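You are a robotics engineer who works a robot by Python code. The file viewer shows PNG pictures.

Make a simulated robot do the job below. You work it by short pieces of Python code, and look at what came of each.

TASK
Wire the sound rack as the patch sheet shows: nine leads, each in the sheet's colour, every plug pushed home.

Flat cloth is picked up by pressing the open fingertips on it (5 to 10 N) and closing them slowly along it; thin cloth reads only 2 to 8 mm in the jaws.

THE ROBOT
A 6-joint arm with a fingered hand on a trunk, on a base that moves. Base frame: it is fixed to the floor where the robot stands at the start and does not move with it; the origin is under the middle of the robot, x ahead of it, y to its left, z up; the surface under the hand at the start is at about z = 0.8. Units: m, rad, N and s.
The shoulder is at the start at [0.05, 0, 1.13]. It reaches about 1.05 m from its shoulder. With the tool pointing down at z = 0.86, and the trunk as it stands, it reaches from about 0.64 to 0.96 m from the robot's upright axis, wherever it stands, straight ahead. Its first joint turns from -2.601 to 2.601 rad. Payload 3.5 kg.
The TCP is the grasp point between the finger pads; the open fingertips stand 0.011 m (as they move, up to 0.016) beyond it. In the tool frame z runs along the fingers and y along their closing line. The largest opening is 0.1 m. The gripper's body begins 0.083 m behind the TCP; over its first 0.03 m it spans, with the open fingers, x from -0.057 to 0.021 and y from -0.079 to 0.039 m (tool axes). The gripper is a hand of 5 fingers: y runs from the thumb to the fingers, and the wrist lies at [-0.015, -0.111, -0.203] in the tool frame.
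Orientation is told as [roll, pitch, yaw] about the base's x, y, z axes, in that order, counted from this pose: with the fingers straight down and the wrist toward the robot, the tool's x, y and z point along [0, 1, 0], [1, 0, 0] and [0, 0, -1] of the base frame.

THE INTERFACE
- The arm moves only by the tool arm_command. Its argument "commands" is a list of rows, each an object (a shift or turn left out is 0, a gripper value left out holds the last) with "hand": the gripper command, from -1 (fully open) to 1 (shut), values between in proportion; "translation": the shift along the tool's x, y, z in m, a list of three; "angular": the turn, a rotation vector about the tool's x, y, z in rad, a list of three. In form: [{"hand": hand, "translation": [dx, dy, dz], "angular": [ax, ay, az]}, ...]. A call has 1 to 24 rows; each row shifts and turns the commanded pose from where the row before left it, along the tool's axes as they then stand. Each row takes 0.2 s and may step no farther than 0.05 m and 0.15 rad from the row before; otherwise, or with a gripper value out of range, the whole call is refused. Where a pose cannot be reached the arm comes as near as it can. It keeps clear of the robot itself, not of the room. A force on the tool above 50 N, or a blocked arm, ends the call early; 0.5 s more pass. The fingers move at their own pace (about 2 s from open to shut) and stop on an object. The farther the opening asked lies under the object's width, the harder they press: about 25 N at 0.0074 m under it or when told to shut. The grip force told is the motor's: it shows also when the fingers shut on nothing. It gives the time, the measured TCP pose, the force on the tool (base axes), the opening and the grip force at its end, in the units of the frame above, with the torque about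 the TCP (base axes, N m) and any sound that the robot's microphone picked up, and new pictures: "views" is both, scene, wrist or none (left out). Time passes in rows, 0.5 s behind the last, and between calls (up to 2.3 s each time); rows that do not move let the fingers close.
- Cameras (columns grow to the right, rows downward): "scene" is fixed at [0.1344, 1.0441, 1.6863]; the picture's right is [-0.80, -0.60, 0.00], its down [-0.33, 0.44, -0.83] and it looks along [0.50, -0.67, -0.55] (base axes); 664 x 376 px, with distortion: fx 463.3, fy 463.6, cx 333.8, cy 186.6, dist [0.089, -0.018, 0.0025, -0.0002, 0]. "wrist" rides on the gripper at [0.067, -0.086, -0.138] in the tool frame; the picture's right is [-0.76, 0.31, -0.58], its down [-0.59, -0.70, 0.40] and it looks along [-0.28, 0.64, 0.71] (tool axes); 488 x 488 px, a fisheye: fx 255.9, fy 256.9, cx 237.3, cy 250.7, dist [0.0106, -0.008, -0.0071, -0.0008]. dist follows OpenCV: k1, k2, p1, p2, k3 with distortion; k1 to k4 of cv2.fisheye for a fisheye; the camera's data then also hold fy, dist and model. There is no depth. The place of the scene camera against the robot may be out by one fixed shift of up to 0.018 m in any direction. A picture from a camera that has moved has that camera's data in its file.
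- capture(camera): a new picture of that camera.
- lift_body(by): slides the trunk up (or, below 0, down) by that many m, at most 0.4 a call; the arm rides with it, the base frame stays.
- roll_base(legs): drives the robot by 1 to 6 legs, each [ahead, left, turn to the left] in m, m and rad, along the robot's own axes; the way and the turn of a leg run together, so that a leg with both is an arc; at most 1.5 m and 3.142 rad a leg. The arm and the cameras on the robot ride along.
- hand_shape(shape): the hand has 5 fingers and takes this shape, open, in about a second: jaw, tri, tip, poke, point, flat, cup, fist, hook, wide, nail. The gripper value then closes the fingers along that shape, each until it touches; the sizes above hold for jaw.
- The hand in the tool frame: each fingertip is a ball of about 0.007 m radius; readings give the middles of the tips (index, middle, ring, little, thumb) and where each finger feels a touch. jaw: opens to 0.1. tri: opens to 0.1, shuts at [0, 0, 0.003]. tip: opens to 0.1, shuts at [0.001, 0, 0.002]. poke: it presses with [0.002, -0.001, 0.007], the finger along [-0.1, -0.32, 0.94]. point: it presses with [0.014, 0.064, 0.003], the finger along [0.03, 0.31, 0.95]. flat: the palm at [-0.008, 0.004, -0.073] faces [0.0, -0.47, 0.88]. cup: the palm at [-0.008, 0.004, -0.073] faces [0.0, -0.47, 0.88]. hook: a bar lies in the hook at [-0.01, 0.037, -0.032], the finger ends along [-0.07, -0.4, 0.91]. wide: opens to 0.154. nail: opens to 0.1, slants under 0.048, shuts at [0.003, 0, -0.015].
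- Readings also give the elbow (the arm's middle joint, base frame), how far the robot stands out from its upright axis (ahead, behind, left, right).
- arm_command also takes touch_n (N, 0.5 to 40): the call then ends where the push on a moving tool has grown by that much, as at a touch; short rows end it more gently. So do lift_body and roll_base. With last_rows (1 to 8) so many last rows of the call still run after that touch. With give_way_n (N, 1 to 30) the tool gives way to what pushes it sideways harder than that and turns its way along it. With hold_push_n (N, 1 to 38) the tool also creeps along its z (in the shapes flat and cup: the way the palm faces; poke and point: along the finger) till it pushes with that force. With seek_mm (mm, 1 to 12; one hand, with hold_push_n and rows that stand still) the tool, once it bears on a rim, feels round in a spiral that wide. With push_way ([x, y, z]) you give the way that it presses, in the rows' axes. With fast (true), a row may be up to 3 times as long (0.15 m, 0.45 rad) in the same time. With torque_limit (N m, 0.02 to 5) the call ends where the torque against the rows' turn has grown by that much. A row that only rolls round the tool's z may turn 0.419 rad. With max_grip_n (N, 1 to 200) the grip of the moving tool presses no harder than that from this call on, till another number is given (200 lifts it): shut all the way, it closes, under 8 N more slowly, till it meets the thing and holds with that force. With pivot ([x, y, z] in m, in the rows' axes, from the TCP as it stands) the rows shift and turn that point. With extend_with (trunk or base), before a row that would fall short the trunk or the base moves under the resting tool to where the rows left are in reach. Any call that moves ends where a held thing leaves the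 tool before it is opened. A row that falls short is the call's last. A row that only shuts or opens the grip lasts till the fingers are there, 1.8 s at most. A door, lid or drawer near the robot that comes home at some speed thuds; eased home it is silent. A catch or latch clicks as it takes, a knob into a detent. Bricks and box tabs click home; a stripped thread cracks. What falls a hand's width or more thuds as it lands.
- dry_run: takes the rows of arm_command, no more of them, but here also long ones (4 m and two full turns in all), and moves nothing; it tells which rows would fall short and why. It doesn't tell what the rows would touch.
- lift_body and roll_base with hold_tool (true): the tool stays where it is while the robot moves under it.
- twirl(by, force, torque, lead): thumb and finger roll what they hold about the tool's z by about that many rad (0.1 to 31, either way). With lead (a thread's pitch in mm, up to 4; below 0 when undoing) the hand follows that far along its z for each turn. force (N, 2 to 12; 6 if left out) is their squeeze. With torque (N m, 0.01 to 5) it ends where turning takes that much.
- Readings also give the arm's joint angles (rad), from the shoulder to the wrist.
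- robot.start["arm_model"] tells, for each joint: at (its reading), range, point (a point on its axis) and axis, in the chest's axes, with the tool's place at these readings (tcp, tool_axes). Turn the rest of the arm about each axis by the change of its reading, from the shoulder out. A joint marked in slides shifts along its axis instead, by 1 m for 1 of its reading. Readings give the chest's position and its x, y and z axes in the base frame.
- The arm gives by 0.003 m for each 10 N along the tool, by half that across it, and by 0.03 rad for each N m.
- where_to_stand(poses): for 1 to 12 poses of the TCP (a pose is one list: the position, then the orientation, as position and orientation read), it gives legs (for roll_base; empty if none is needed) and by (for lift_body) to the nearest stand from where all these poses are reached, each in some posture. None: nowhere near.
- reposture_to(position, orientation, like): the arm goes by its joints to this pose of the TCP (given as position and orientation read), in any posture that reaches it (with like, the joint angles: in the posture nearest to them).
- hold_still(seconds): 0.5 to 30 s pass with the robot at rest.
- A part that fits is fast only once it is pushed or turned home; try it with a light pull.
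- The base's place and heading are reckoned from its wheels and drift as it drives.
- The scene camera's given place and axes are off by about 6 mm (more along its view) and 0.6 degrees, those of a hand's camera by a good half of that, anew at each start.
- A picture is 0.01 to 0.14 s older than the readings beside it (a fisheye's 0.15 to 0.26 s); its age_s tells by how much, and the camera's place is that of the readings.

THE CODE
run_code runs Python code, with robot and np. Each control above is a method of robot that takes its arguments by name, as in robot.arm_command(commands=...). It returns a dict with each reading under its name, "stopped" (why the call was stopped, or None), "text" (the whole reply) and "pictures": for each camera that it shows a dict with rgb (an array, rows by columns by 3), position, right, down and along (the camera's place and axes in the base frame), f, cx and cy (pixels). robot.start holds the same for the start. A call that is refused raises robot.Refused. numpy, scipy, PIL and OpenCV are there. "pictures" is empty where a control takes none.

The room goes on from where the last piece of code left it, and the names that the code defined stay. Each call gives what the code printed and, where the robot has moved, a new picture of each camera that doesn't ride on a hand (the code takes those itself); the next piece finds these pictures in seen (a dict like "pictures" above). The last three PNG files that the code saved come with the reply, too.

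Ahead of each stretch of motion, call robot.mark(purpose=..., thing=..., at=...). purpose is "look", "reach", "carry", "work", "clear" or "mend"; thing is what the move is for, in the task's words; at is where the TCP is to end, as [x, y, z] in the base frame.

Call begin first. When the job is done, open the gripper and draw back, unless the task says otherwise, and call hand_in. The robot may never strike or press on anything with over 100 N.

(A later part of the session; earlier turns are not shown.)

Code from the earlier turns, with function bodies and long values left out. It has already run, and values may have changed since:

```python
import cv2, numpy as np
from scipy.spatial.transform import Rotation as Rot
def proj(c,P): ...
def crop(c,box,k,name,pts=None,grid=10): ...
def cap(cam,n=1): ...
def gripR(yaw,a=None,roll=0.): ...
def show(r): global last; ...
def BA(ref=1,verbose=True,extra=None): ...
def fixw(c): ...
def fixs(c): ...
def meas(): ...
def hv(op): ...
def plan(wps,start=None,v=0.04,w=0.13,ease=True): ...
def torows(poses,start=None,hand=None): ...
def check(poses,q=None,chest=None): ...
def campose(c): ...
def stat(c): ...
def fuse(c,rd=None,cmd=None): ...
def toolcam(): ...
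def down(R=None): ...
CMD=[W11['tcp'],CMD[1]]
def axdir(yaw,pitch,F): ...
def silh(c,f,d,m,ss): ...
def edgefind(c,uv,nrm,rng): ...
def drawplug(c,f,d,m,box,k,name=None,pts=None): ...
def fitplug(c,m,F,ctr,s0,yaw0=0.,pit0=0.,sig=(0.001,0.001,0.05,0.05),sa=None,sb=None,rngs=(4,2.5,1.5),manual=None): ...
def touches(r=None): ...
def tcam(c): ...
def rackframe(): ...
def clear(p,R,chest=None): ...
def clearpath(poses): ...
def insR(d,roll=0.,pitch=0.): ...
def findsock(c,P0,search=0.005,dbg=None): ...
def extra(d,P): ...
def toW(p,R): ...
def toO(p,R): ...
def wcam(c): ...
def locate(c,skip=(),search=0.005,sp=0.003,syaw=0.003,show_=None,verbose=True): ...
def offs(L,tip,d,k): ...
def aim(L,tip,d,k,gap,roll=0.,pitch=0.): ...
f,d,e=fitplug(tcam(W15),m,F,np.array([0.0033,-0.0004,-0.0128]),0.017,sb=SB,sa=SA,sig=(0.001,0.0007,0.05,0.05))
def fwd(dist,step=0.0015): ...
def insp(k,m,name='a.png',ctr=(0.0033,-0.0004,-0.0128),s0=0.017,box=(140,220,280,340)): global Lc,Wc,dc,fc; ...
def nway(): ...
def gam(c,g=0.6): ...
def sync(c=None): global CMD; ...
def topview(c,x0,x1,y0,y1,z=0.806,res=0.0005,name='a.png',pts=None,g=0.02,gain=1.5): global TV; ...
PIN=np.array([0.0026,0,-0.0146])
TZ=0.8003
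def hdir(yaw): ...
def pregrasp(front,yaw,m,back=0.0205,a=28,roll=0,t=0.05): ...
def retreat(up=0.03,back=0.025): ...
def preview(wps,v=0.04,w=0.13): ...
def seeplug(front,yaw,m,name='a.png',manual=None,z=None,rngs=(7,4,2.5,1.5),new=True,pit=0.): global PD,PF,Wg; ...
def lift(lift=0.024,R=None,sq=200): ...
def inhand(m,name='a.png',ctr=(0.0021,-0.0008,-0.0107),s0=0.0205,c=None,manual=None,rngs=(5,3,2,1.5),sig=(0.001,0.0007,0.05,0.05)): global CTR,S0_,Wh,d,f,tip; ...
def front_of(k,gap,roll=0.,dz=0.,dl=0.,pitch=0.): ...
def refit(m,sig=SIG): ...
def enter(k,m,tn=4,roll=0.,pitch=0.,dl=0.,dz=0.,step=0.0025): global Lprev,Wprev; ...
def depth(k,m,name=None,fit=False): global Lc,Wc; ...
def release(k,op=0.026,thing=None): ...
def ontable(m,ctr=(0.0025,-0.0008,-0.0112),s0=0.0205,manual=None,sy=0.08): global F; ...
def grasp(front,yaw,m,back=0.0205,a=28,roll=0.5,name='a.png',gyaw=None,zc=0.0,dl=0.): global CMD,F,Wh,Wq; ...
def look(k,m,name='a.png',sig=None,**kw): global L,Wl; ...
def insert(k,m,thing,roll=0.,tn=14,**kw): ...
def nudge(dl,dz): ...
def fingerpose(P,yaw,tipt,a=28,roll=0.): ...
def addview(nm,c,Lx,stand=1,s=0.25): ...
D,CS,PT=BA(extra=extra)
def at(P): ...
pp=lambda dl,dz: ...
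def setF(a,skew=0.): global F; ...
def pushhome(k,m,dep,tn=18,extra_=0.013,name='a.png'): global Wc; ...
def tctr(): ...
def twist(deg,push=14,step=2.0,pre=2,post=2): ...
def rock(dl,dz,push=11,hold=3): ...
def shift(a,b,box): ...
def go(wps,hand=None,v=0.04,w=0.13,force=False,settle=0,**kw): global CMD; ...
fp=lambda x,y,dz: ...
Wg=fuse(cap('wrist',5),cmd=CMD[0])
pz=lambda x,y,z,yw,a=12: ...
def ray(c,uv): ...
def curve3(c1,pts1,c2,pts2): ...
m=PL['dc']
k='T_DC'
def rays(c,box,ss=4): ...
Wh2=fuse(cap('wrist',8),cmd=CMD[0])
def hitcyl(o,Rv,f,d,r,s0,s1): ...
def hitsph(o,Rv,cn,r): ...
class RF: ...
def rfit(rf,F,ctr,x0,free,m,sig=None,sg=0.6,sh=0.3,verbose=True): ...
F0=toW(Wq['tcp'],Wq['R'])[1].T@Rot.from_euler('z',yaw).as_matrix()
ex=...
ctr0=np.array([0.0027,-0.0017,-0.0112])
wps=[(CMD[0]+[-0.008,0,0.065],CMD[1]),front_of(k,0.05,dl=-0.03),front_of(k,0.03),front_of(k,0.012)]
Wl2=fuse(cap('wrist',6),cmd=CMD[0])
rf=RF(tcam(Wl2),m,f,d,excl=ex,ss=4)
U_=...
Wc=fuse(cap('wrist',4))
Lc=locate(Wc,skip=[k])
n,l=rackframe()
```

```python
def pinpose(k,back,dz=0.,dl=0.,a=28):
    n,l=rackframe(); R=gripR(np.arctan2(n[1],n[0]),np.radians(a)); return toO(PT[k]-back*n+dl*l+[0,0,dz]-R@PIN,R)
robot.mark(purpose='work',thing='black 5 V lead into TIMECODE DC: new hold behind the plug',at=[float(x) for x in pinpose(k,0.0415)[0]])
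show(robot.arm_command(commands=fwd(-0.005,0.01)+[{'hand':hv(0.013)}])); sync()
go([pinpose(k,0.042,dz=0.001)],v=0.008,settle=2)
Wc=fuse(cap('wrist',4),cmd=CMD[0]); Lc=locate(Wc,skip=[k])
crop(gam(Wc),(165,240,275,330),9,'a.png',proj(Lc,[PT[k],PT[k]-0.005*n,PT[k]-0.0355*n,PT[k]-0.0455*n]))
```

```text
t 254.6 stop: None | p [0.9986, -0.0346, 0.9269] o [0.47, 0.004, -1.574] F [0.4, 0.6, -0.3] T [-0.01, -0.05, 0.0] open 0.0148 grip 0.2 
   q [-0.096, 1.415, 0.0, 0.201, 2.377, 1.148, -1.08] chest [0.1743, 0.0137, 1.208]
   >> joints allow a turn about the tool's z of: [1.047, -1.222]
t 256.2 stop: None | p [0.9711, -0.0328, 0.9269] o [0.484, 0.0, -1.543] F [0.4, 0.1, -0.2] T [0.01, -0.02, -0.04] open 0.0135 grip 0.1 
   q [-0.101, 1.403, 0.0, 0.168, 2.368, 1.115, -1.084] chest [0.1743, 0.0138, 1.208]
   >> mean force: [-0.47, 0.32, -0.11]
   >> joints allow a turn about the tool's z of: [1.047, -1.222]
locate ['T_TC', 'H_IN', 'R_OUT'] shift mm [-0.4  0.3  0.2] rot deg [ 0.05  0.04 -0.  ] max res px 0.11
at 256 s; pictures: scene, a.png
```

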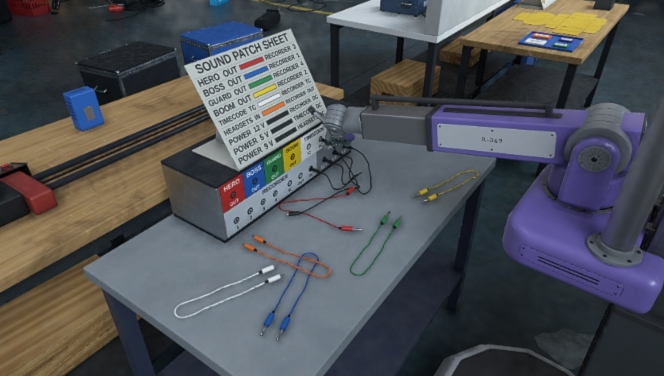

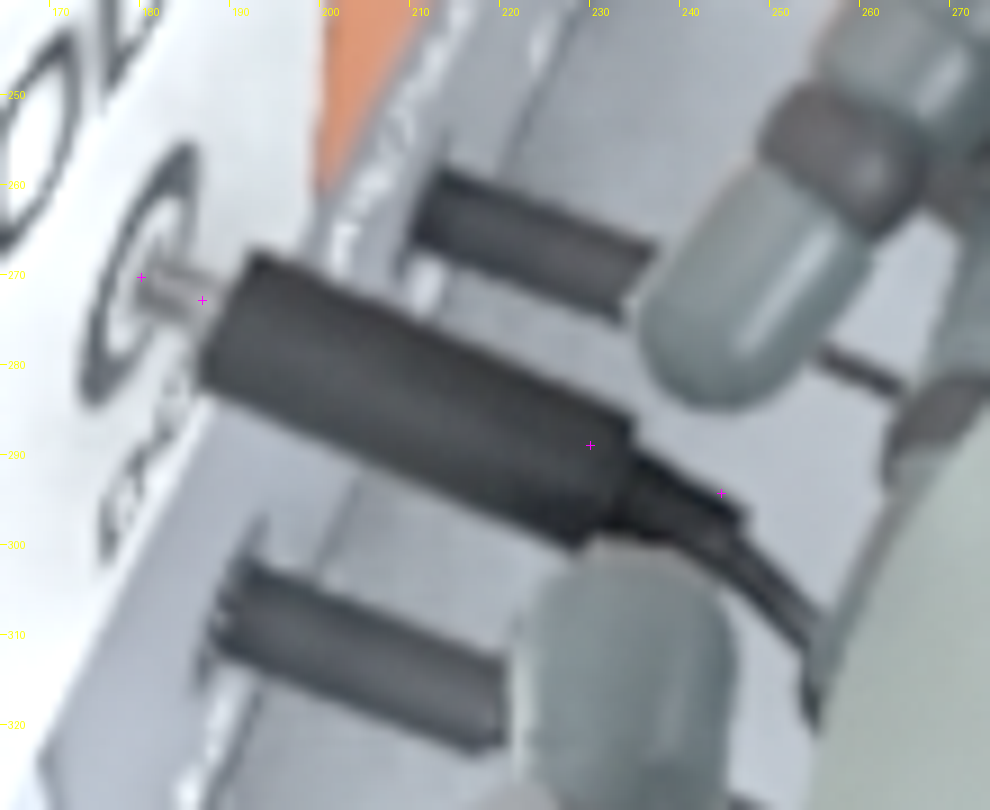

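```python
go([pinpose(k,0.0435,dz=-0.0045)],v=0.005)
show(robot.arm_command(commands=[{'hand':1.0}],max_grip_n=20))
go([pinpose(k,0.042,dz=-0.0003)],v=0.004,settle=2)
Wc=fuse(cap('wrist',3),cmd=CMD[0]); Lc=locate(Wc,skip=[k])
crop(gam(Wc),(165,240,275,330),9,'a.png',proj(Lc,[PT[k],PT[k]-0.005*n,PT[k]-0.0355*n,PT[k]-0.0455*n]))
```

```text
t 257.1 stop: None | p [0.9667, -0.0332, 0.9203] o [0.484, -0.002, -1.543] F [-0.2, 0.5, 0.7] T [-0.02, 0.01, 0.01] open 0.0135 grip 0.0 
   q [-0.101, 1.395, 0.0, 0.166, 2.365, 1.108, -1.077] chest [0.1742, 0.0137, 1.208]
   >> joints allow a turn about the tool's z of: [1.047, -1.222]
t 258.5 stop: None | p [0.9672, -0.0334, 0.9211] o [0.484, 0.0, -1.545] F [-3.1, -1.0, 0.5] T [0.03, 0.0, -0.04] open 0.0002 grip 20.4 
   q [-0.101, 1.395, 0.0, 0.166, 2.365, 1.108, -1.075] chest [0.174, 0.0137, 1.208]
   >> mean force: [-1.17, -0.35, 0.15]
   >> touch: [[0.0067, 0.0024, -0.0134], -, -, -, [0.0036, -0.0043, -0.0131]]
   >> joints allow a turn about the tool's z of: [1.047, -1.222]
t 259.6 stop: None | p [0.9672, -0.0331, 0.9264] o [0.482, -0.001, -1.547] F [-6.4, -1.3, -2.4] T [0.0, 0.0, -0.04] open 0.0002 grip 19.4 
   q [-0.101, 1.401, 0.0, 0.166, 2.368, 1.115, -1.08] chest [0.1749, 0.013, 1.2074]
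   >> mean force: [-6.48, -0.94, -1.85]
   >> touch: [[0.0055, 0.0037, -0.0108], -, -, -, [0.0042, -0.0039, -0.0118]]
   >> joints allow a turn about the tool's z of: [1.047, -1.222]
locate ['T_TC', 'H_IN', 'R_OUT'] shift mm [-1.  -0.1  0.1] rot deg [0.1  0.02 0.08] max res px 0.21
at 260 s; pictures: scene, a.png
```

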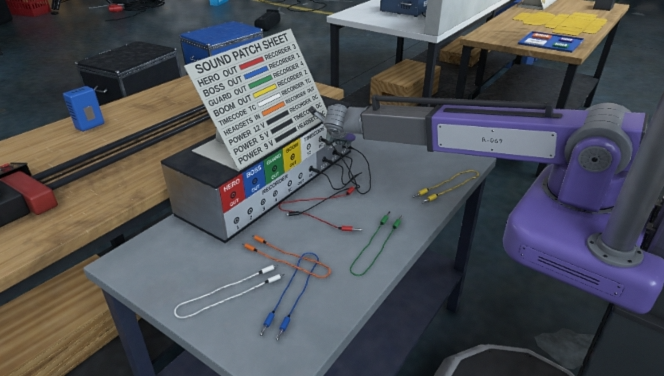

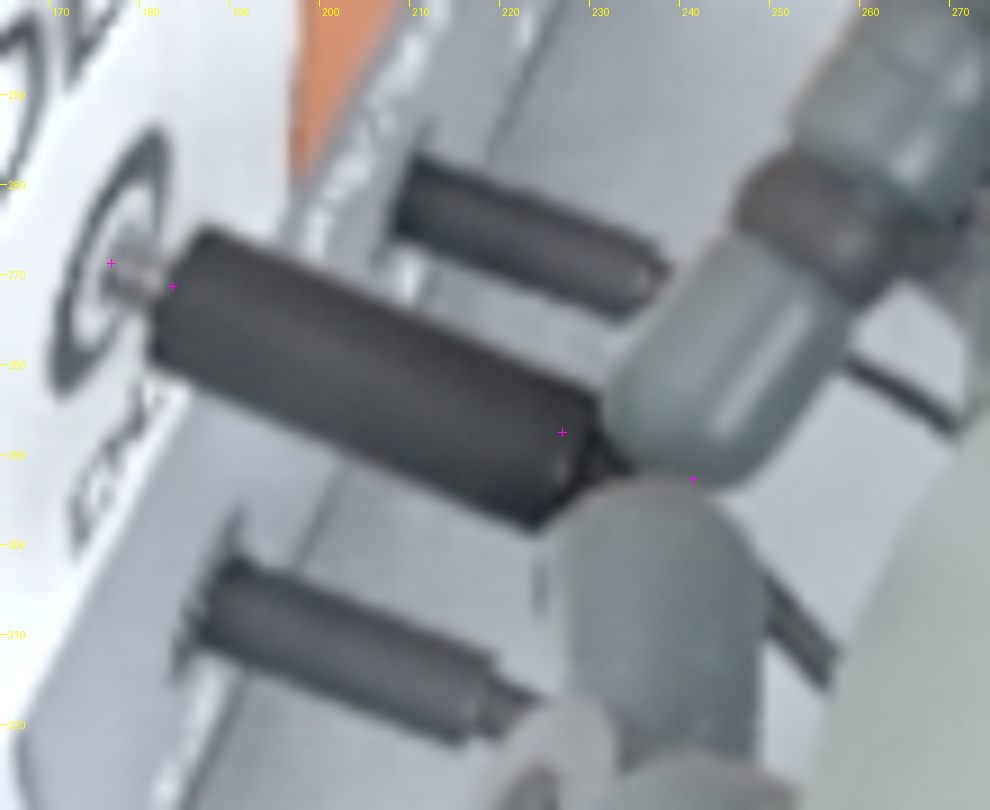

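```python
robot.mark(purpose='work',thing='black 5 V lead into TIMECODE DC: push home',at=[float(x) for x in pinpose(k,0.036,dz=0.003)[0]])
go([(CMD[0]+[0,0,0.0032],CMD[1])],v=0.004)
r=show(robot.arm_command(commands=fwd(0.016,0.0018),touch_n=17))
Wc=fuse(cap('wrist',3)); Lc=locate(Wc,skip=[k])
crop(gam(Wc),(165,240,275,330),9,'a.png',proj(Lc,[PT[k],PT[k]-0.005*n,PT[k]-0.0305*n]))
```

```text
t 260.2 stop: None | p [0.9684, -0.0315, 0.9286] o [0.482, -0.001, -1.547] F [-7.3, -1.5, -2.5] T [0.03, 0.0, -0.01] open 0.0002 grip 19.8 
   q [-0.101, 1.405, 0.0, 0.166, 2.37, 1.119, -1.084] chest [0.1749, 0.013, 1.2074]
   >> touch: [[0.0055, 0.0027, -0.0111], -, -, -, [0.004, -0.0036, -0.0124]]
   >> joints allow a turn about the tool's z of: [1.047, -1.222]
t 262.4 stop: stopped in row 9: the force on the tool changed by as much as was asked; the commanded pose now lies on the row's line, as far along as the tool got | p [0.9729, -0.0336, 0.928] o [0.485, 0.0, -1.55] F [-5.0, -2.2, -1.7] T [0.03, 0.01, -0.03] open 0.0002 grip 19.8 
   q [-0.099, 1.407, 0.0, 0.171, 2.37, 1.117, -1.082] chest [0.1752, 0.0128, 1.2075]
   >> touch: [[0.0063, 0.0027, -0.0102], -, -, -, [0.004, -0.0043, -0.0121]]
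   >> joints allow a turn about the tool's z of: [1.047, -1.222]
   >> heard: snap
   >> stopped in row 9: the force on the tool changed by as much as was asked; the commanded pose now lies on the row's line, as far along as the tool got
locate ['T_TC', 'H_IN', 'R_OUT'] shift mm [ 0.2 -0.1 -0.5] rot deg [ 0.15  0.06 -0.13] max res px 0.22
at 262 s; pictures: scene, a.png
```

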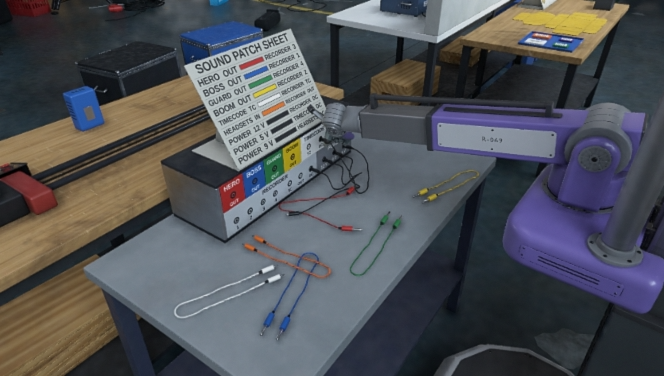

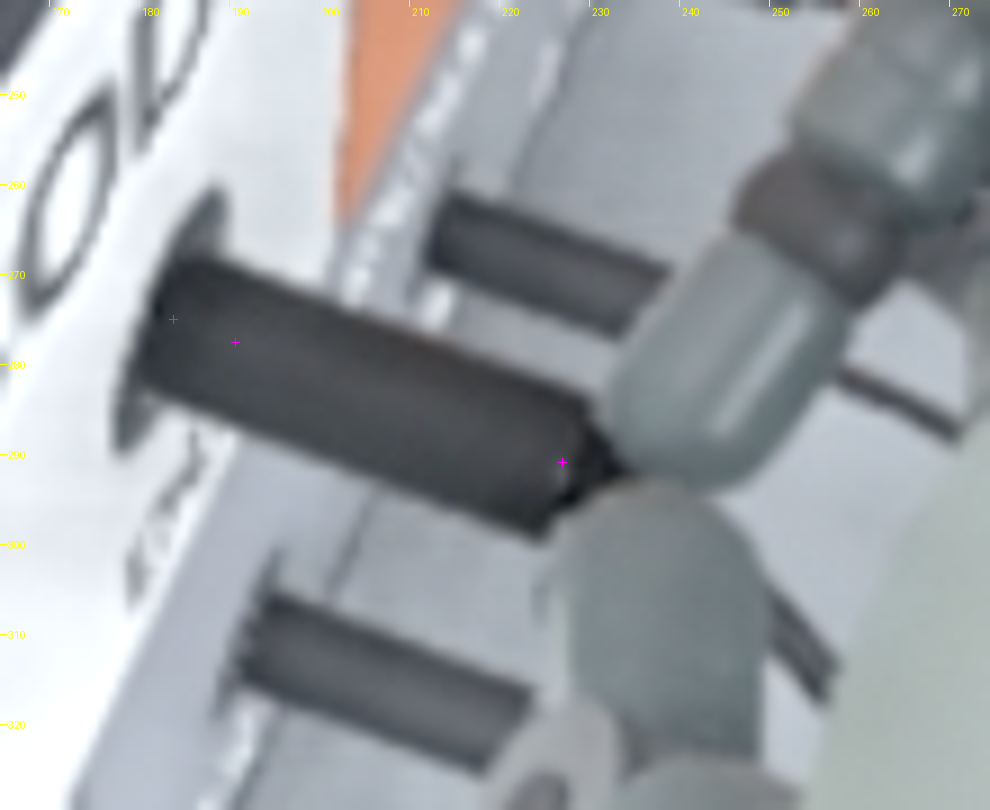

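```python
c=fixs(cap('scene',8))
topview(c,0.68,1.04,-0.15,0.45,TZ+0.006,0.0005,'top.png')
crop(c,(240,160,380,260),8,'sc.png')
```

```text
at 262 s; pictures: top.png, sc.png
```

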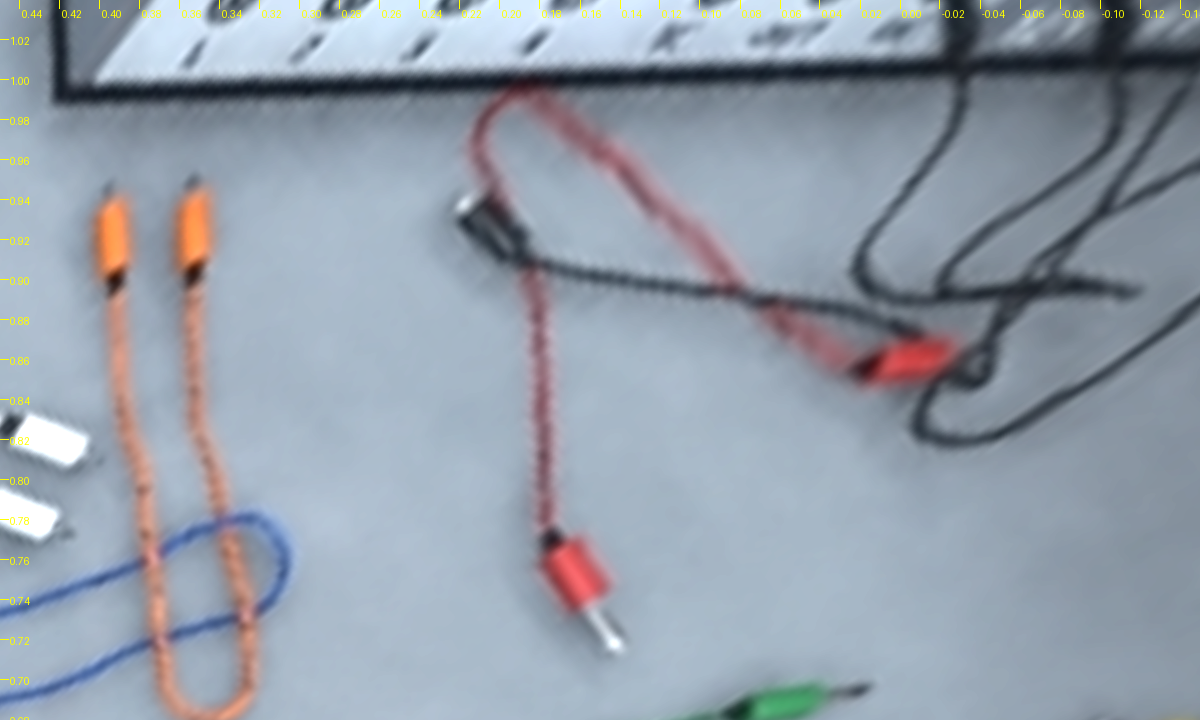

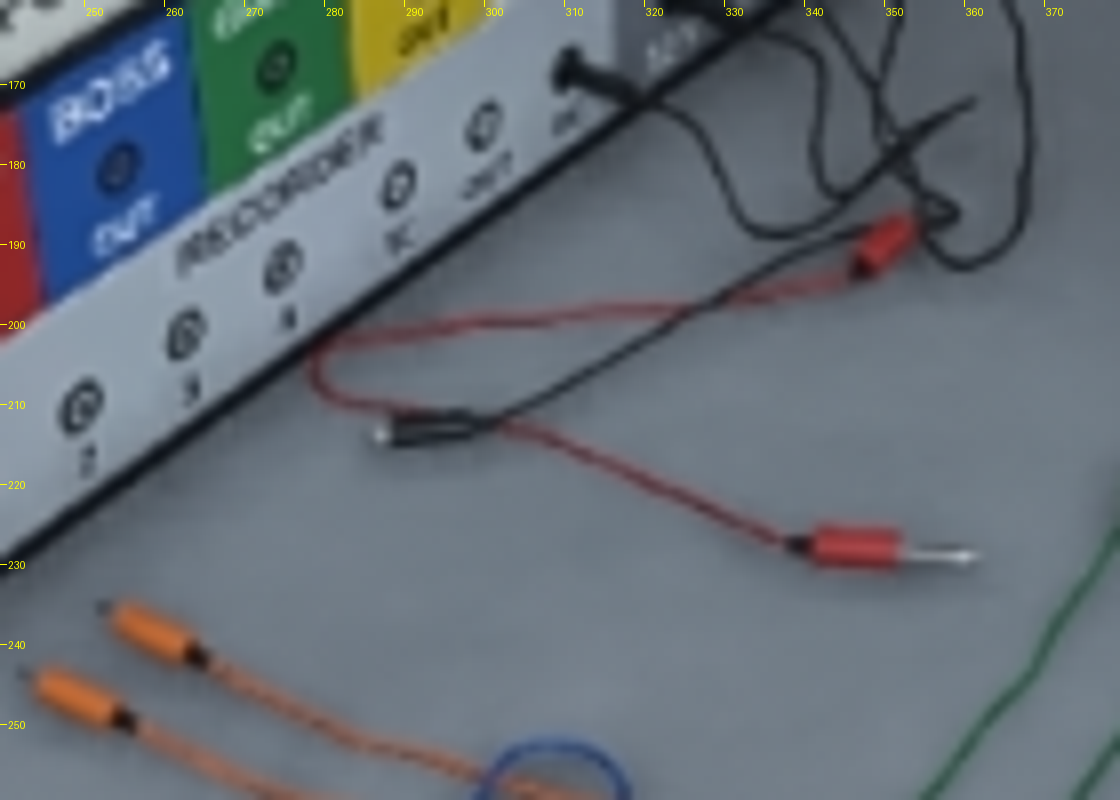

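```python
front=np.array([0.935,0.213,TZ+0.006]); yaw=np.radians(40)
pg=pregrasp(front,yaw,m,t=0.06)
release(k,0.023,'black 5 V plug in TIMECODE DC')
robot.mark(purpose='reach',thing='free plug of the black 9 V lead',at=[float(x) for x in pg[0]])
r0=retreat(0.035,0.03)
wps=[r0,(np.array([0.89,0.06,0.95]),gripR(np.radians(15),np.radians(28))),pg]
preview(wps,0.035); go(wps,v=0.035,settle=2)
front,yaw=seeplug(front,yaw,m,'a.png')
topview(wcam(Wg),0.82,1.01,0.08,0.30,TZ+0.003,0.00022,'top.png',g=0.01)
```

```text
t 263.5 stop: None | p [0.974, -0.0326, 0.9288] o [0.484, 0.0, -1.545] F [-0.1, 0.3, 0.0] T [-0.03, -0.01, -0.02] open 0.0231 grip 0.0 
   q [-0.099, 1.407, 0.0, 0.169, 2.37, 1.117, -1.086] chest [0.1737, 0.0125, 1.2087]
   >> joints allow a turn about the tool's z of: [1.047, -1.222]
rows 11 margins [2.2216 0.5803 0.0772 0.4477 0.8529 1.6772] jump 0.07 q [-0.3441  1.2435  0.      0.1075  2.4147  0.7123 -1.3248] {'wrist': 0.159, 'base': 0.124, 'cam': 0.099, 'fore': 0.217, 'palm': 0.079, 'kn': 0.096}
t 266.2 stop: None | p [0.9006, 0.1843, 0.8444] o [0.484, -0.007, -0.869] F [0.0, -0.2, -0.8] T [-0.01, 0.0, 0.0] open 0.0231 grip 0.0 
   q [-0.347, 1.241, 0.0, 0.106, 2.405, 0.712, -1.323] chest [0.1734, 0.0129, 1.2087]
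   >> mean force: [-0.24, 0.57, -0.32]
   >> joints allow a turn about the tool's z of: [1.047, -0.698]
   off by [-0.0006 -0.0003 -0.0038]
fit: front 18.9 mm ahead, off left/up -1.2 -0.0 mm, yaw 9.2 pitch -0.0 deg, rms 0.22 px
front [0.9367 0.2167 0.8062] yaw 49.2 box 122 264
at 266 s; pictures: scene, a.png, top.png
```

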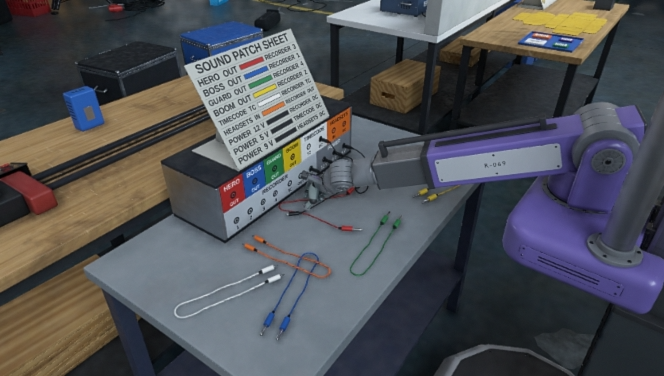

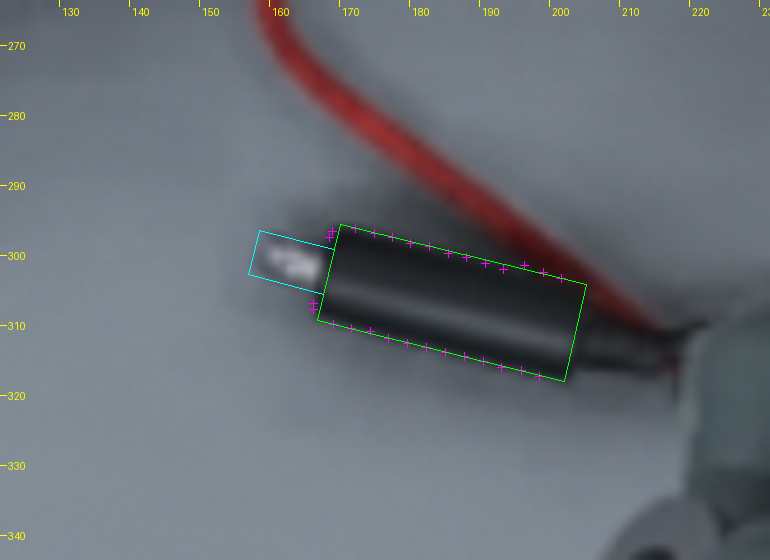

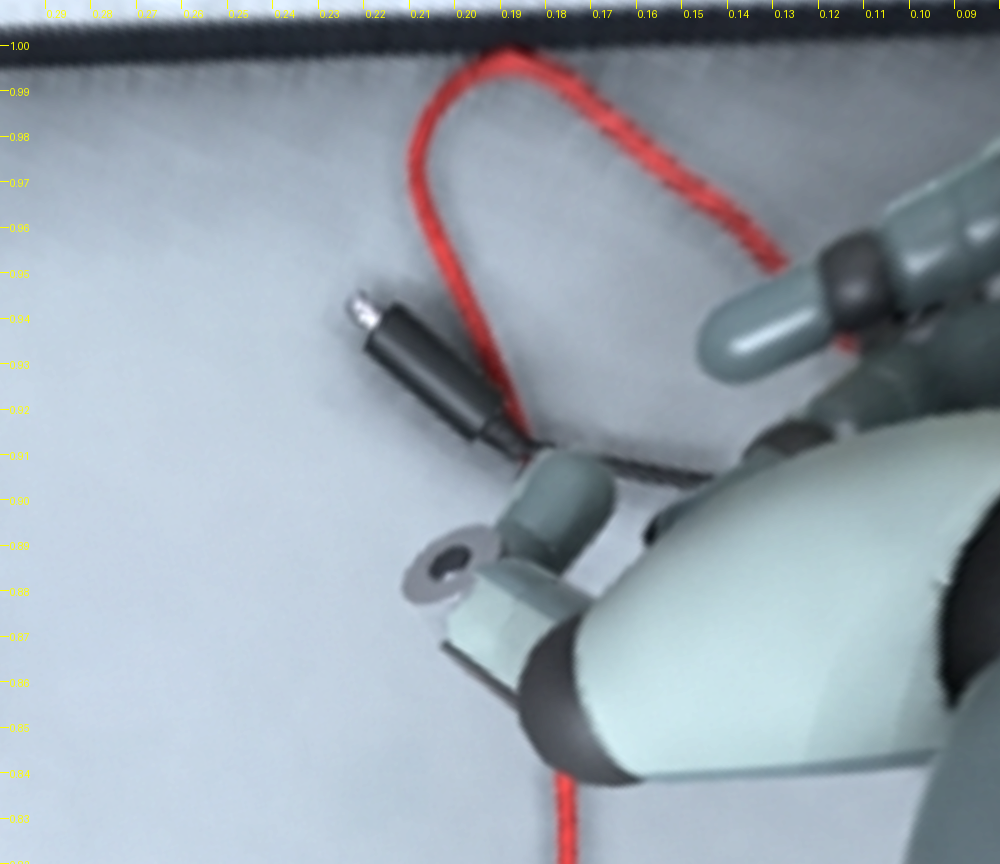

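```python
a0=pz(0.873,0.179,TZ+0.0100,42,28); a1=pz(0.876,0.122,TZ+0.0100,42,28)
robot.mark(purpose='work',thing='red strand beside the black 9 V plug: draw it aside',at=[float(x) for x in a1[0]])
go([(a0[0]+[0,0,0.018],a0[1]),a0],v=0.008,touch_n=4)
if not last['stopped']:
    go([a1],v=0.012)
    pg=pregrasp(front,yaw,m,t=0.045)
    robot.mark(purpose='reach',thing='free plug of the black 9 V lead',at=[float(x) for x in pg[0]])
    go([(a1[0]+[-0.004,0.012,0.025],a1[1]),pg],v=0.02,settle=2)
    front,yaw=seeplug(front,yaw,m,'a.png')
    topview(wcam(Wg),0.82,1.01,0.08,0.30,TZ+0.003,0.00022,'top.png',g=0.01)
```

```text
t 269.1 stop: None | p [0.8752, 0.1827, 0.8] o [0.491, 0.001, -0.837] F [-0.3, -0.6, -0.4] T [0.0, 0.03, -0.04] open 0.0231 grip 0.1 
   q [-0.349, 1.15, 0.0, 0.098, 2.349, 0.621, -1.257] chest [0.1733, 0.0128, 1.2087]
   >> joints allow a turn about the tool's z of: [1.047, -0.698]
   off by [-0.0012  0.0006  0.0038]
t 270.8 stop: None | p [0.8802, 0.1249, 0.7962] o [0.489, 0.001, -0.834] F [0.3, 0.3, -0.6] T [0.0, 0.03, -0.01] open 0.0231 grip 0.1 
   q [-0.241, 1.136, 0.0, 0.089, 2.398, 0.541, -1.368] chest [0.1733, 0.0127, 1.2087]
   >> joints allow a turn about the tool's z of: [1.047, -0.524]
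t 272.5 stop: None | p [0.913, 0.1892, 0.8345] o [0.491, 0.005, -0.712] F [0.5, -0.2, -0.3] T [0.02, -0.02, 0.0] open 0.0231 grip 0.0 
   q [-0.304, 1.227, 0.0, 0.115, 2.539, 0.579, -1.559] chest [0.1734, 0.0128, 1.2087]
   >> mean force: [0.15, -0.27, 0.07]
   >> joints allow a turn about the tool's z of: [1.047, -0.349]
fit: front 14.7 mm ahead, off left/up -1.0 0.0 mm, yaw 1.2 pitch -0.0 deg, rms 0.24 px
front [0.937  0.2161 0.8062] yaw 50.4 box 137 263
at 273 s; pictures: scene, a.png, top.png
```

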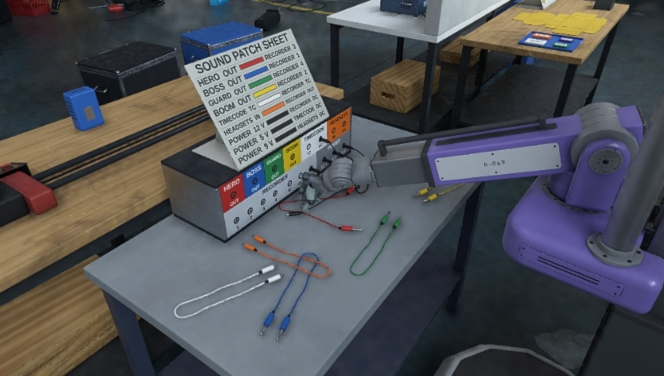

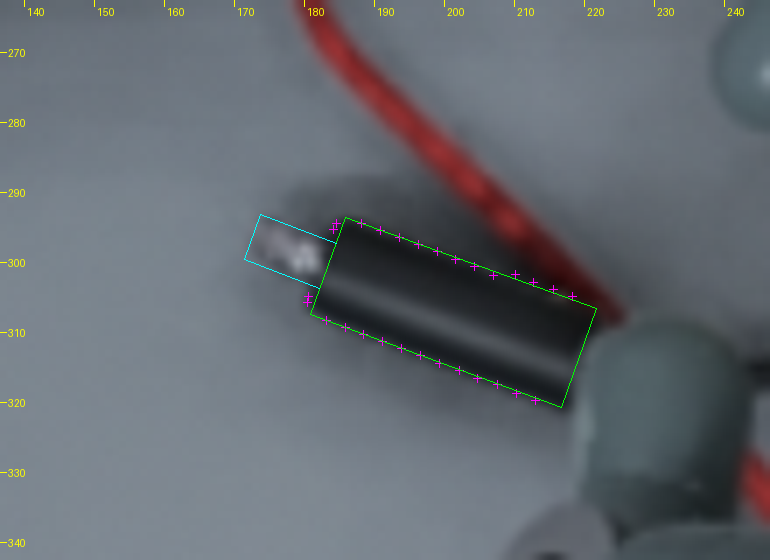

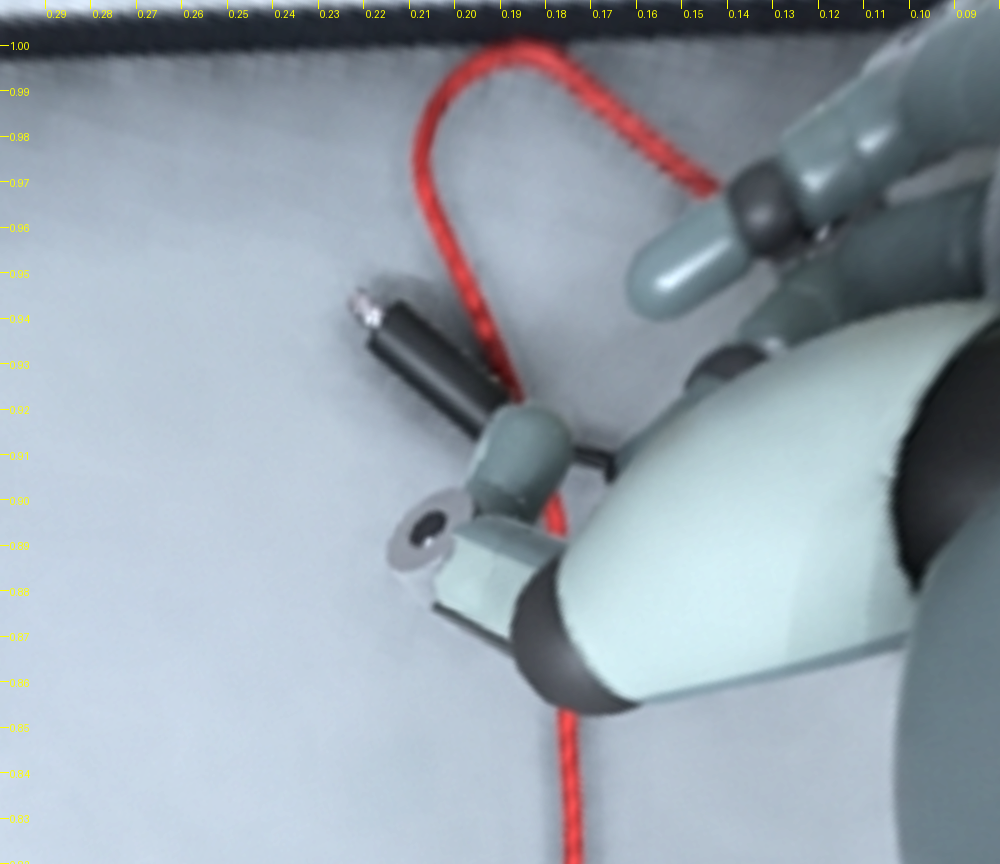

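```python
a0=pz(0.873,0.1775,TZ+0.0100,42,28)
robot.mark(purpose='mend',thing='red strand beside the black 9 V plug: draw it aside',at=[float(x) for x in pz(0.876,0.122,TZ+0.012,42,28)[0]])
go([(a0[0]+[0,0,0.02],a0[1]),a0],v=0.008,touch_n=4,max_grip_n=5)
show(robot.arm_command(commands=[{},{},{'hand':1.0},{'hand':1.0}],max_grip_n=5,hold_push_n=3,push_way=down())); sync()
a1=pz(0.878,0.125,TZ+0.0125,42,28)
go([a1],v=0.010,settle=1)
w=fuse(cap('wrist',2)); topview(wcam(w),0.82,1.01,0.08,0.30,TZ+0.003,0.00022,'top.png',g=0.01)
```

```text
t 275.4 stop: None | p [0.877, 0.181, 0.7959] o [0.491, -0.001, -0.835] F [0.0, -0.4, -0.6] T [0.02, -0.04, 0.0] open 0.0231 grip 0.1 
   q [-0.344, 1.145, 0.0, 0.099, 2.344, 0.614, -1.253] chest [0.1733, 0.0128, 1.2087]
   >> joints allow a turn about the tool's z of: [1.047, -0.698]
t 277.6 stop: None | p [0.8754, 0.1797, 0.794] o [0.491, -0.001, -0.835] F [-1.1, 0.9, 3.1] T [-0.01, 0.04, -0.05] open 0.0002 grip 4.7 
   q [-0.344, 1.141, 0.0, 0.099, 2.342, 0.611, -1.251] chest [0.1734, 0.0124, 1.2074]
   >> mean force: [-0.04, 0.5, 1.16]
   >> touch: [-, -, -, -, [0.0003, -0.0053, -0.0096]]
   >> joints allow a turn about the tool's z of: [1.047, -0.698]
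t 279.4 stop: None | p [0.8813, 0.1273, 0.7981] o [0.491, -0.001, -0.835] F [0.3, 0.1, 0.1] T [0.02, 0.02, -0.01] open 0.0002 grip 5.3 
   q [-0.246, 1.14, 0.0, 0.091, 2.396, 0.546, -1.365] chest [0.1738, 0.0121, 1.2073]
   >> joints allow a turn about the tool's z of: [1.047, -0.524]
at 280 s; pictures: scene, top.png
```

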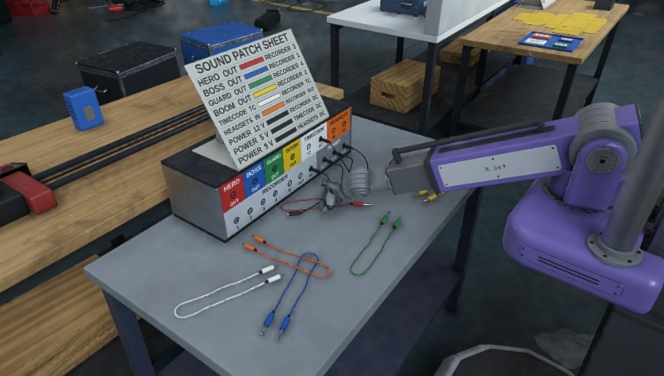

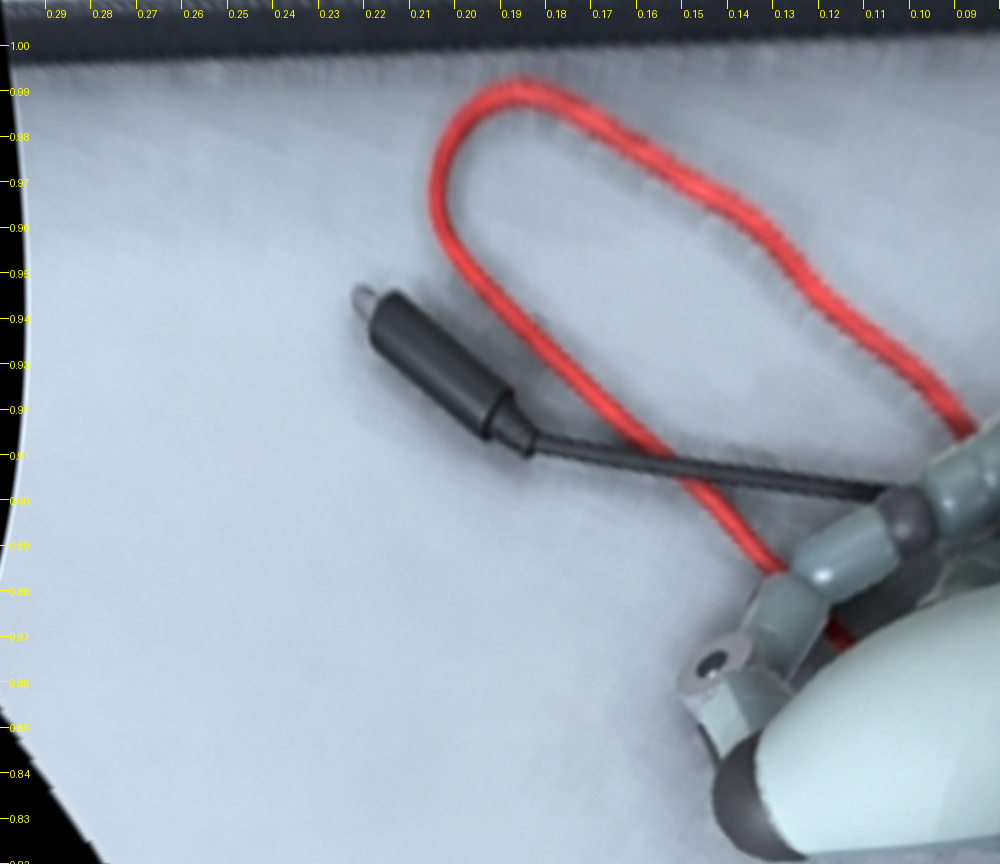

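```python
a1=pz(0.879,0.107,TZ+0.0115,42,28)
go([a1],v=0.010)
show(robot.arm_command(commands=[{'hand':hv(0.021)}]))
pg=pregrasp(front,yaw,m,t=0.045)
robot.mark(purpose='reach',thing='free plug of the black 9 V lead',at=[float(x) for x in pg[0]])
go([(a1[0]+[-0.002,0.004,0.03],a1[1]),pg],v=0.02,settle=2)
front,yaw=seeplug(front,yaw,m,'a.png')
topview(wcam(Wg),0.82,1.01,0.08,0.30,TZ+0.003,0.00022,'top.png',g=0.01)
```

```text
t 280.7 stop: None | p [0.882, 0.1092, 0.797] o [0.491, 0.0, -0.834] F [0.9, 0.4, 2.2] T [0.02, 0.03, 0.01] open 0.0002 grip 4.9 
   q [-0.211, 1.136, 0.0, 0.087, 2.417, 0.522, -1.407] chest [0.1737, 0.0122, 1.2074]
   >> joints allow a turn about the tool's z of: [1.047, -0.524]
t 282.1 stop: None | p [0.882, 0.1092, 0.7965] o [0.488, 0.0, -0.837] F [0.9, 0.5, -0.4] T [-0.03, 0.01, 0.01] open 0.0242 grip 0.0 
   q [-0.211, 1.136, 0.0, 0.087, 2.416, 0.524, -1.405] chest [0.1738, 0.0122, 1.2073]
   >> mean force: [0.69, 0.22, 1.38]
   >> joints allow a turn about the tool's z of: [1.047, -0.524]
t 284.5 stop: None | p [0.9145, 0.1865, 0.8333] o [0.487, 0.003, -0.692] F [0.4, 0.8, 0.6] T [-0.03, 0.01, -0.04] open 0.0214 grip 0.1 
   q [-0.295, 1.225, 0.0, 0.115, 2.559, 0.562, -1.597] chest [0.1739, 0.0123, 1.2073]
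   >> mean force: [0.01, 0.69, -0.03]
   >> joints allow a turn about the tool's z of: [1.047, -0.349]
fit: front 14.3 mm ahead, off left/up -1.1 -0.0 mm, yaw -1.3 pitch 0.0 deg, rms 0.21 px
front [0.9377 0.2147 0.8062] yaw 49.1 box 136 263
at 285 s; pictures: scene, a.png, top.png
```

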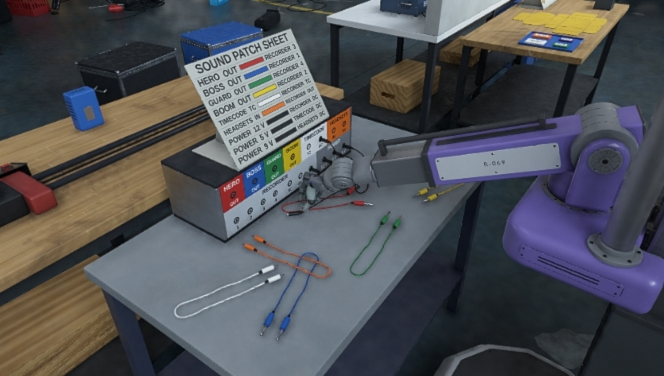

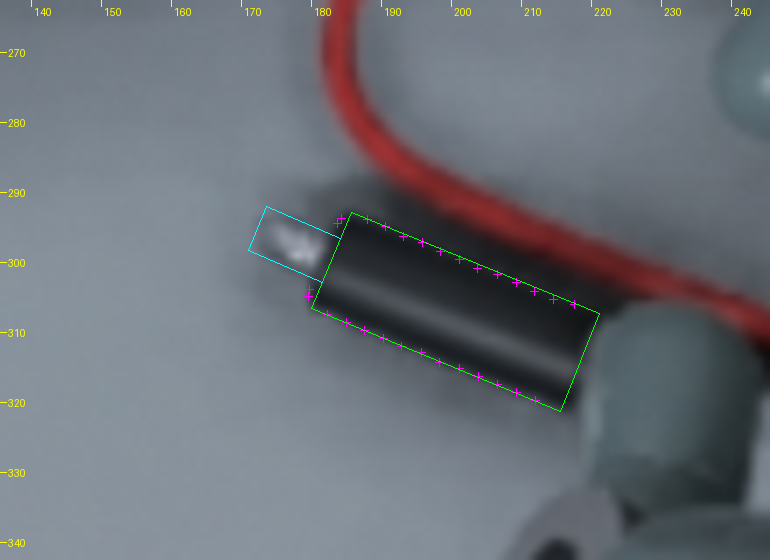

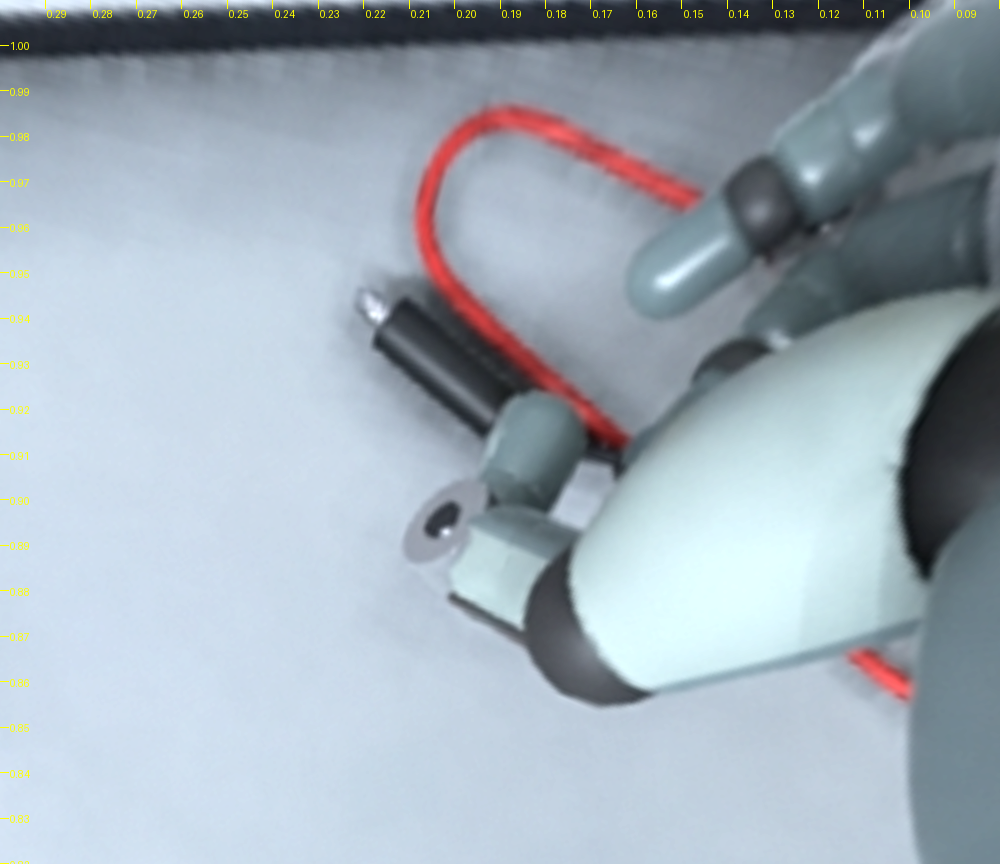

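```python
ft=np.array(last['fingertips']); print(ft[[0,4]])
ni=ft[0,1]-0.0085; dl=ni-0.0078; print('dl',dl)
def ppose(front,yaw,back,dl,z,a=28,roll=0.5):
    R=gripR(yaw,np.radians(a),np.radians(roll)); G=np.r_[(front-back*hdir(yaw)+dl*hdir(yaw+np.pi/2))[:2],z]; return toO(G-R@PIN,R)
robot.mark(purpose='reach',thing='free plug of the black 9 V lead',at=[float(x) for x in ppose(front,yaw,0.0205,0.012,TZ+0.009)[0]])
go([ppose(front,yaw,0.0225,dl,TZ+0.028),ppose(front,yaw,0.0205,dl,TZ+0.0122)],v=0.006,touch_n=3,settle=1)
crop(gam(fuse(cap('wrist',2))),(170,240,290,340),7,'b.png')
if not last['stopped']:
    go([ppose(front,yaw,0.0205,dl+0.0145,TZ+0.0118)],v=0.004,settle=2)
    front,yaw=seeplug(front+0.0115*hdir(yaw+np.pi/2),yaw,m,'a.png')
```

```text
[[ 0.0027  0.0183 -0.015 ]
 [ 0.0018 -0.0182 -0.0147]]
dl 0.002
t 286.8 stop: None | p [0.9254, 0.2045, 0.7969] o [0.486, 0.01, -0.711] F [0.3, -0.5, 1.8] T [-0.02, -0.05, 0.02] open 0.0215 grip 0.0 
   q [-0.319, 1.182, 0.0, 0.143, 2.496, 0.553, -1.496] chest [0.1739, 0.0123, 1.2074]
   >> joints allow a turn about the tool's z of: [1.047, -0.349]
t 288.5 stop: None | p [0.9163, 0.2142, 0.7971] o [0.486, 0.008, -0.711] F [1.3, -1.5, 4.1] T [-0.08, -0.04, 0.05] open 0.0216 grip 0.0 
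   q [-0.34, 1.178, 0.0, 0.138, 2.473, 0.562, -1.461] chest [0.1738, 0.0122, 1.2074]
   >> mean force: [1.74, -0.39, 3.48]
   >> joints allow a turn about the tool's z of: [1.047, -0.524]
fit: front 15.3 mm ahead, off left/up -4.8 0.0 mm, yaw 3.7 pitch -0.0 deg, rms 0.47 px
front [0.9321 0.2199 0.8062] yaw 52.8 box 170 239
at 289 s; pictures: scene, b.png, a.png
```

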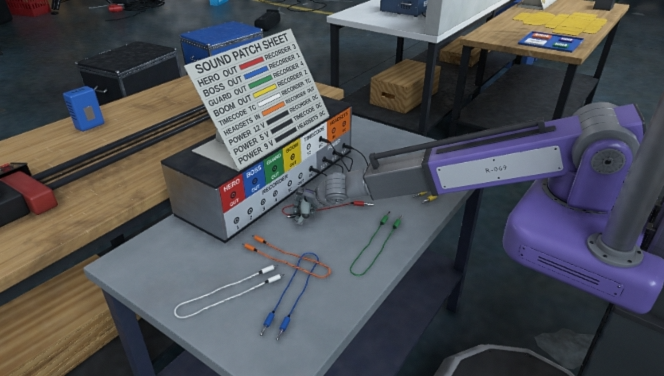

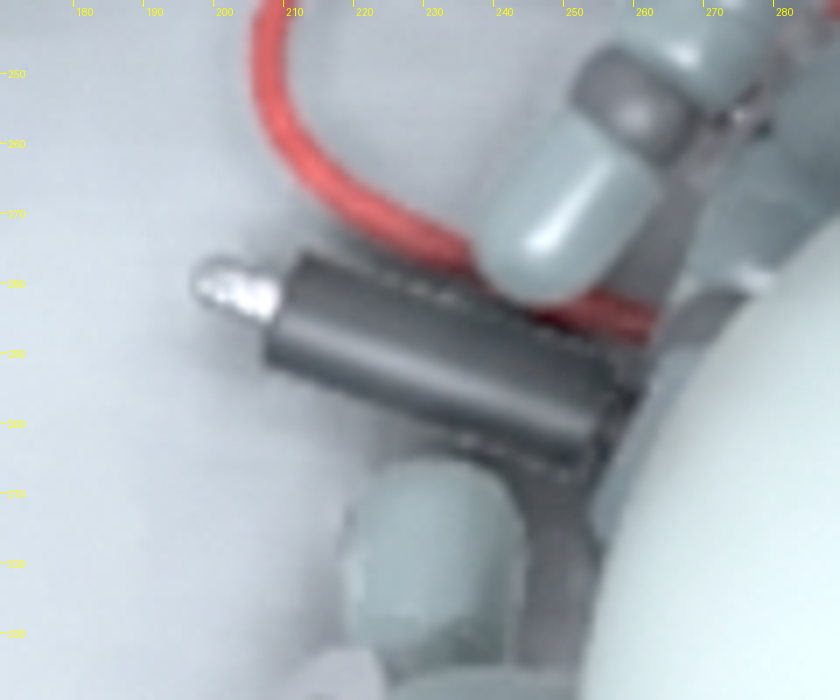

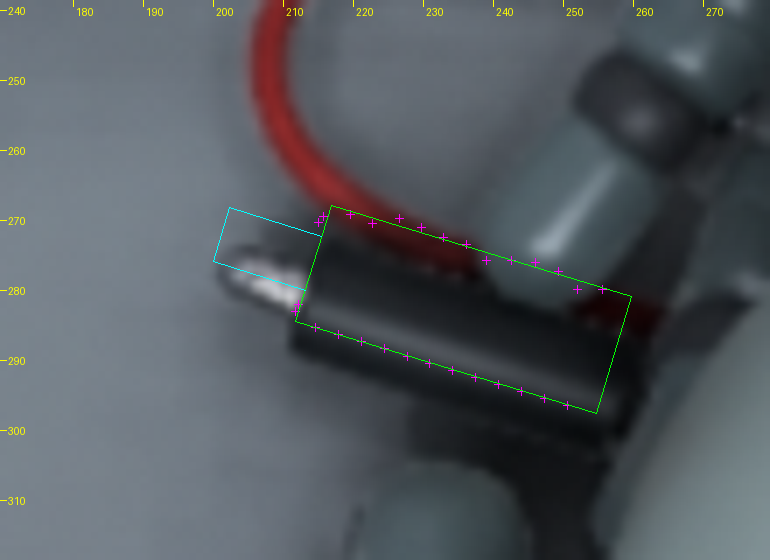

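```python
for a_ in (28,24,20):
    p_,R_=pinpose('H_DC',0.018,a=a_); print(a_,{k_:round(float(x),3) for k_,x in clear(p_,R_).items()})
robot.mark(purpose='mend',thing='black 9 V plug: slide it clear of the red strand',at=[float(x) for x in CMD[0]+0.022*hdir(np.radians(140))+[0,0,0.003]])
yaw=np.radians(50); front=np.array([0.9305,0.2215,TZ+0.006])
p0=meas()[0]; R=gripR(yaw,np.radians(22),np.radians(0.5)); G=p0+meas()[1]@PIN; print(G)
G1=np.r_[G[:2]-0.002*hdir(yaw)[:2],TZ+0.0135]; G2=G1+0.023*hdir(yaw+np.pi/2)
go([(G1-R@PIN,R)],v=0.004,w=0.06)
go([(G2-R@PIN,R)],v=0.005,settle=2)
w=fuse(cap('wrist',3),cmd=CMD[0]); topview(wcam(w),0.82,1.01,0.10,0.32,TZ+0.003,0.00022,'top.png',g=0.01)
crop(gam(w),(170,220,290,340),7,'b.png')
```

```text
28 {'wrist': 0.103, 'base': 0.068, 'cam': 0.042, 'fore': 0.161, 'palm': 0.029, 'kn': 0.048}
24 {'wrist': 0.096, 'base': 0.063, 'cam': 0.033, 'fore': 0.154, 'palm': 0.025, 'kn': 0.046}
20 {'wrist': 0.089, 'base': 0.058, 'cam': 0.024, 'fore': 0.147, 'palm': 0.021, 'kn': 0.044}
[0.9134 0.2107 0.8112]
t 289.9 stop: None | p [0.9138, 0.2107, 0.7982] o [0.385, 0.011, -0.704] F [0.0, -0.4, -0.2] T [-0.01, -0.02, -0.03] open 0.0202 grip 0.1 
   q [-0.353, 1.201, 0.0, 0.147, 2.503, 0.665, -1.552] chest [0.1739, 0.0124, 1.2073]
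   >> joints allow a turn about the tool's z of: [1.222, -0.524]
t 291.6 stop: None | p [0.8971, 0.2275, 0.7988] o [0.385, 0.011, -0.704] F [0.1, 0.0, -0.1] T [0.0, 0.0, -0.03] open 0.0208 grip 0.0 
   q [-0.387, 1.197, 0.0, 0.136, 2.478, 0.679, -1.504] chest [0.1739, 0.0125, 1.2073]
   >> mean force: [0.08, 0.02, -0.1]
   >> joints allow a turn about the tool's z of: [1.222, -0.524]
at 292 s; pictures: scene, top.png, b.png
```

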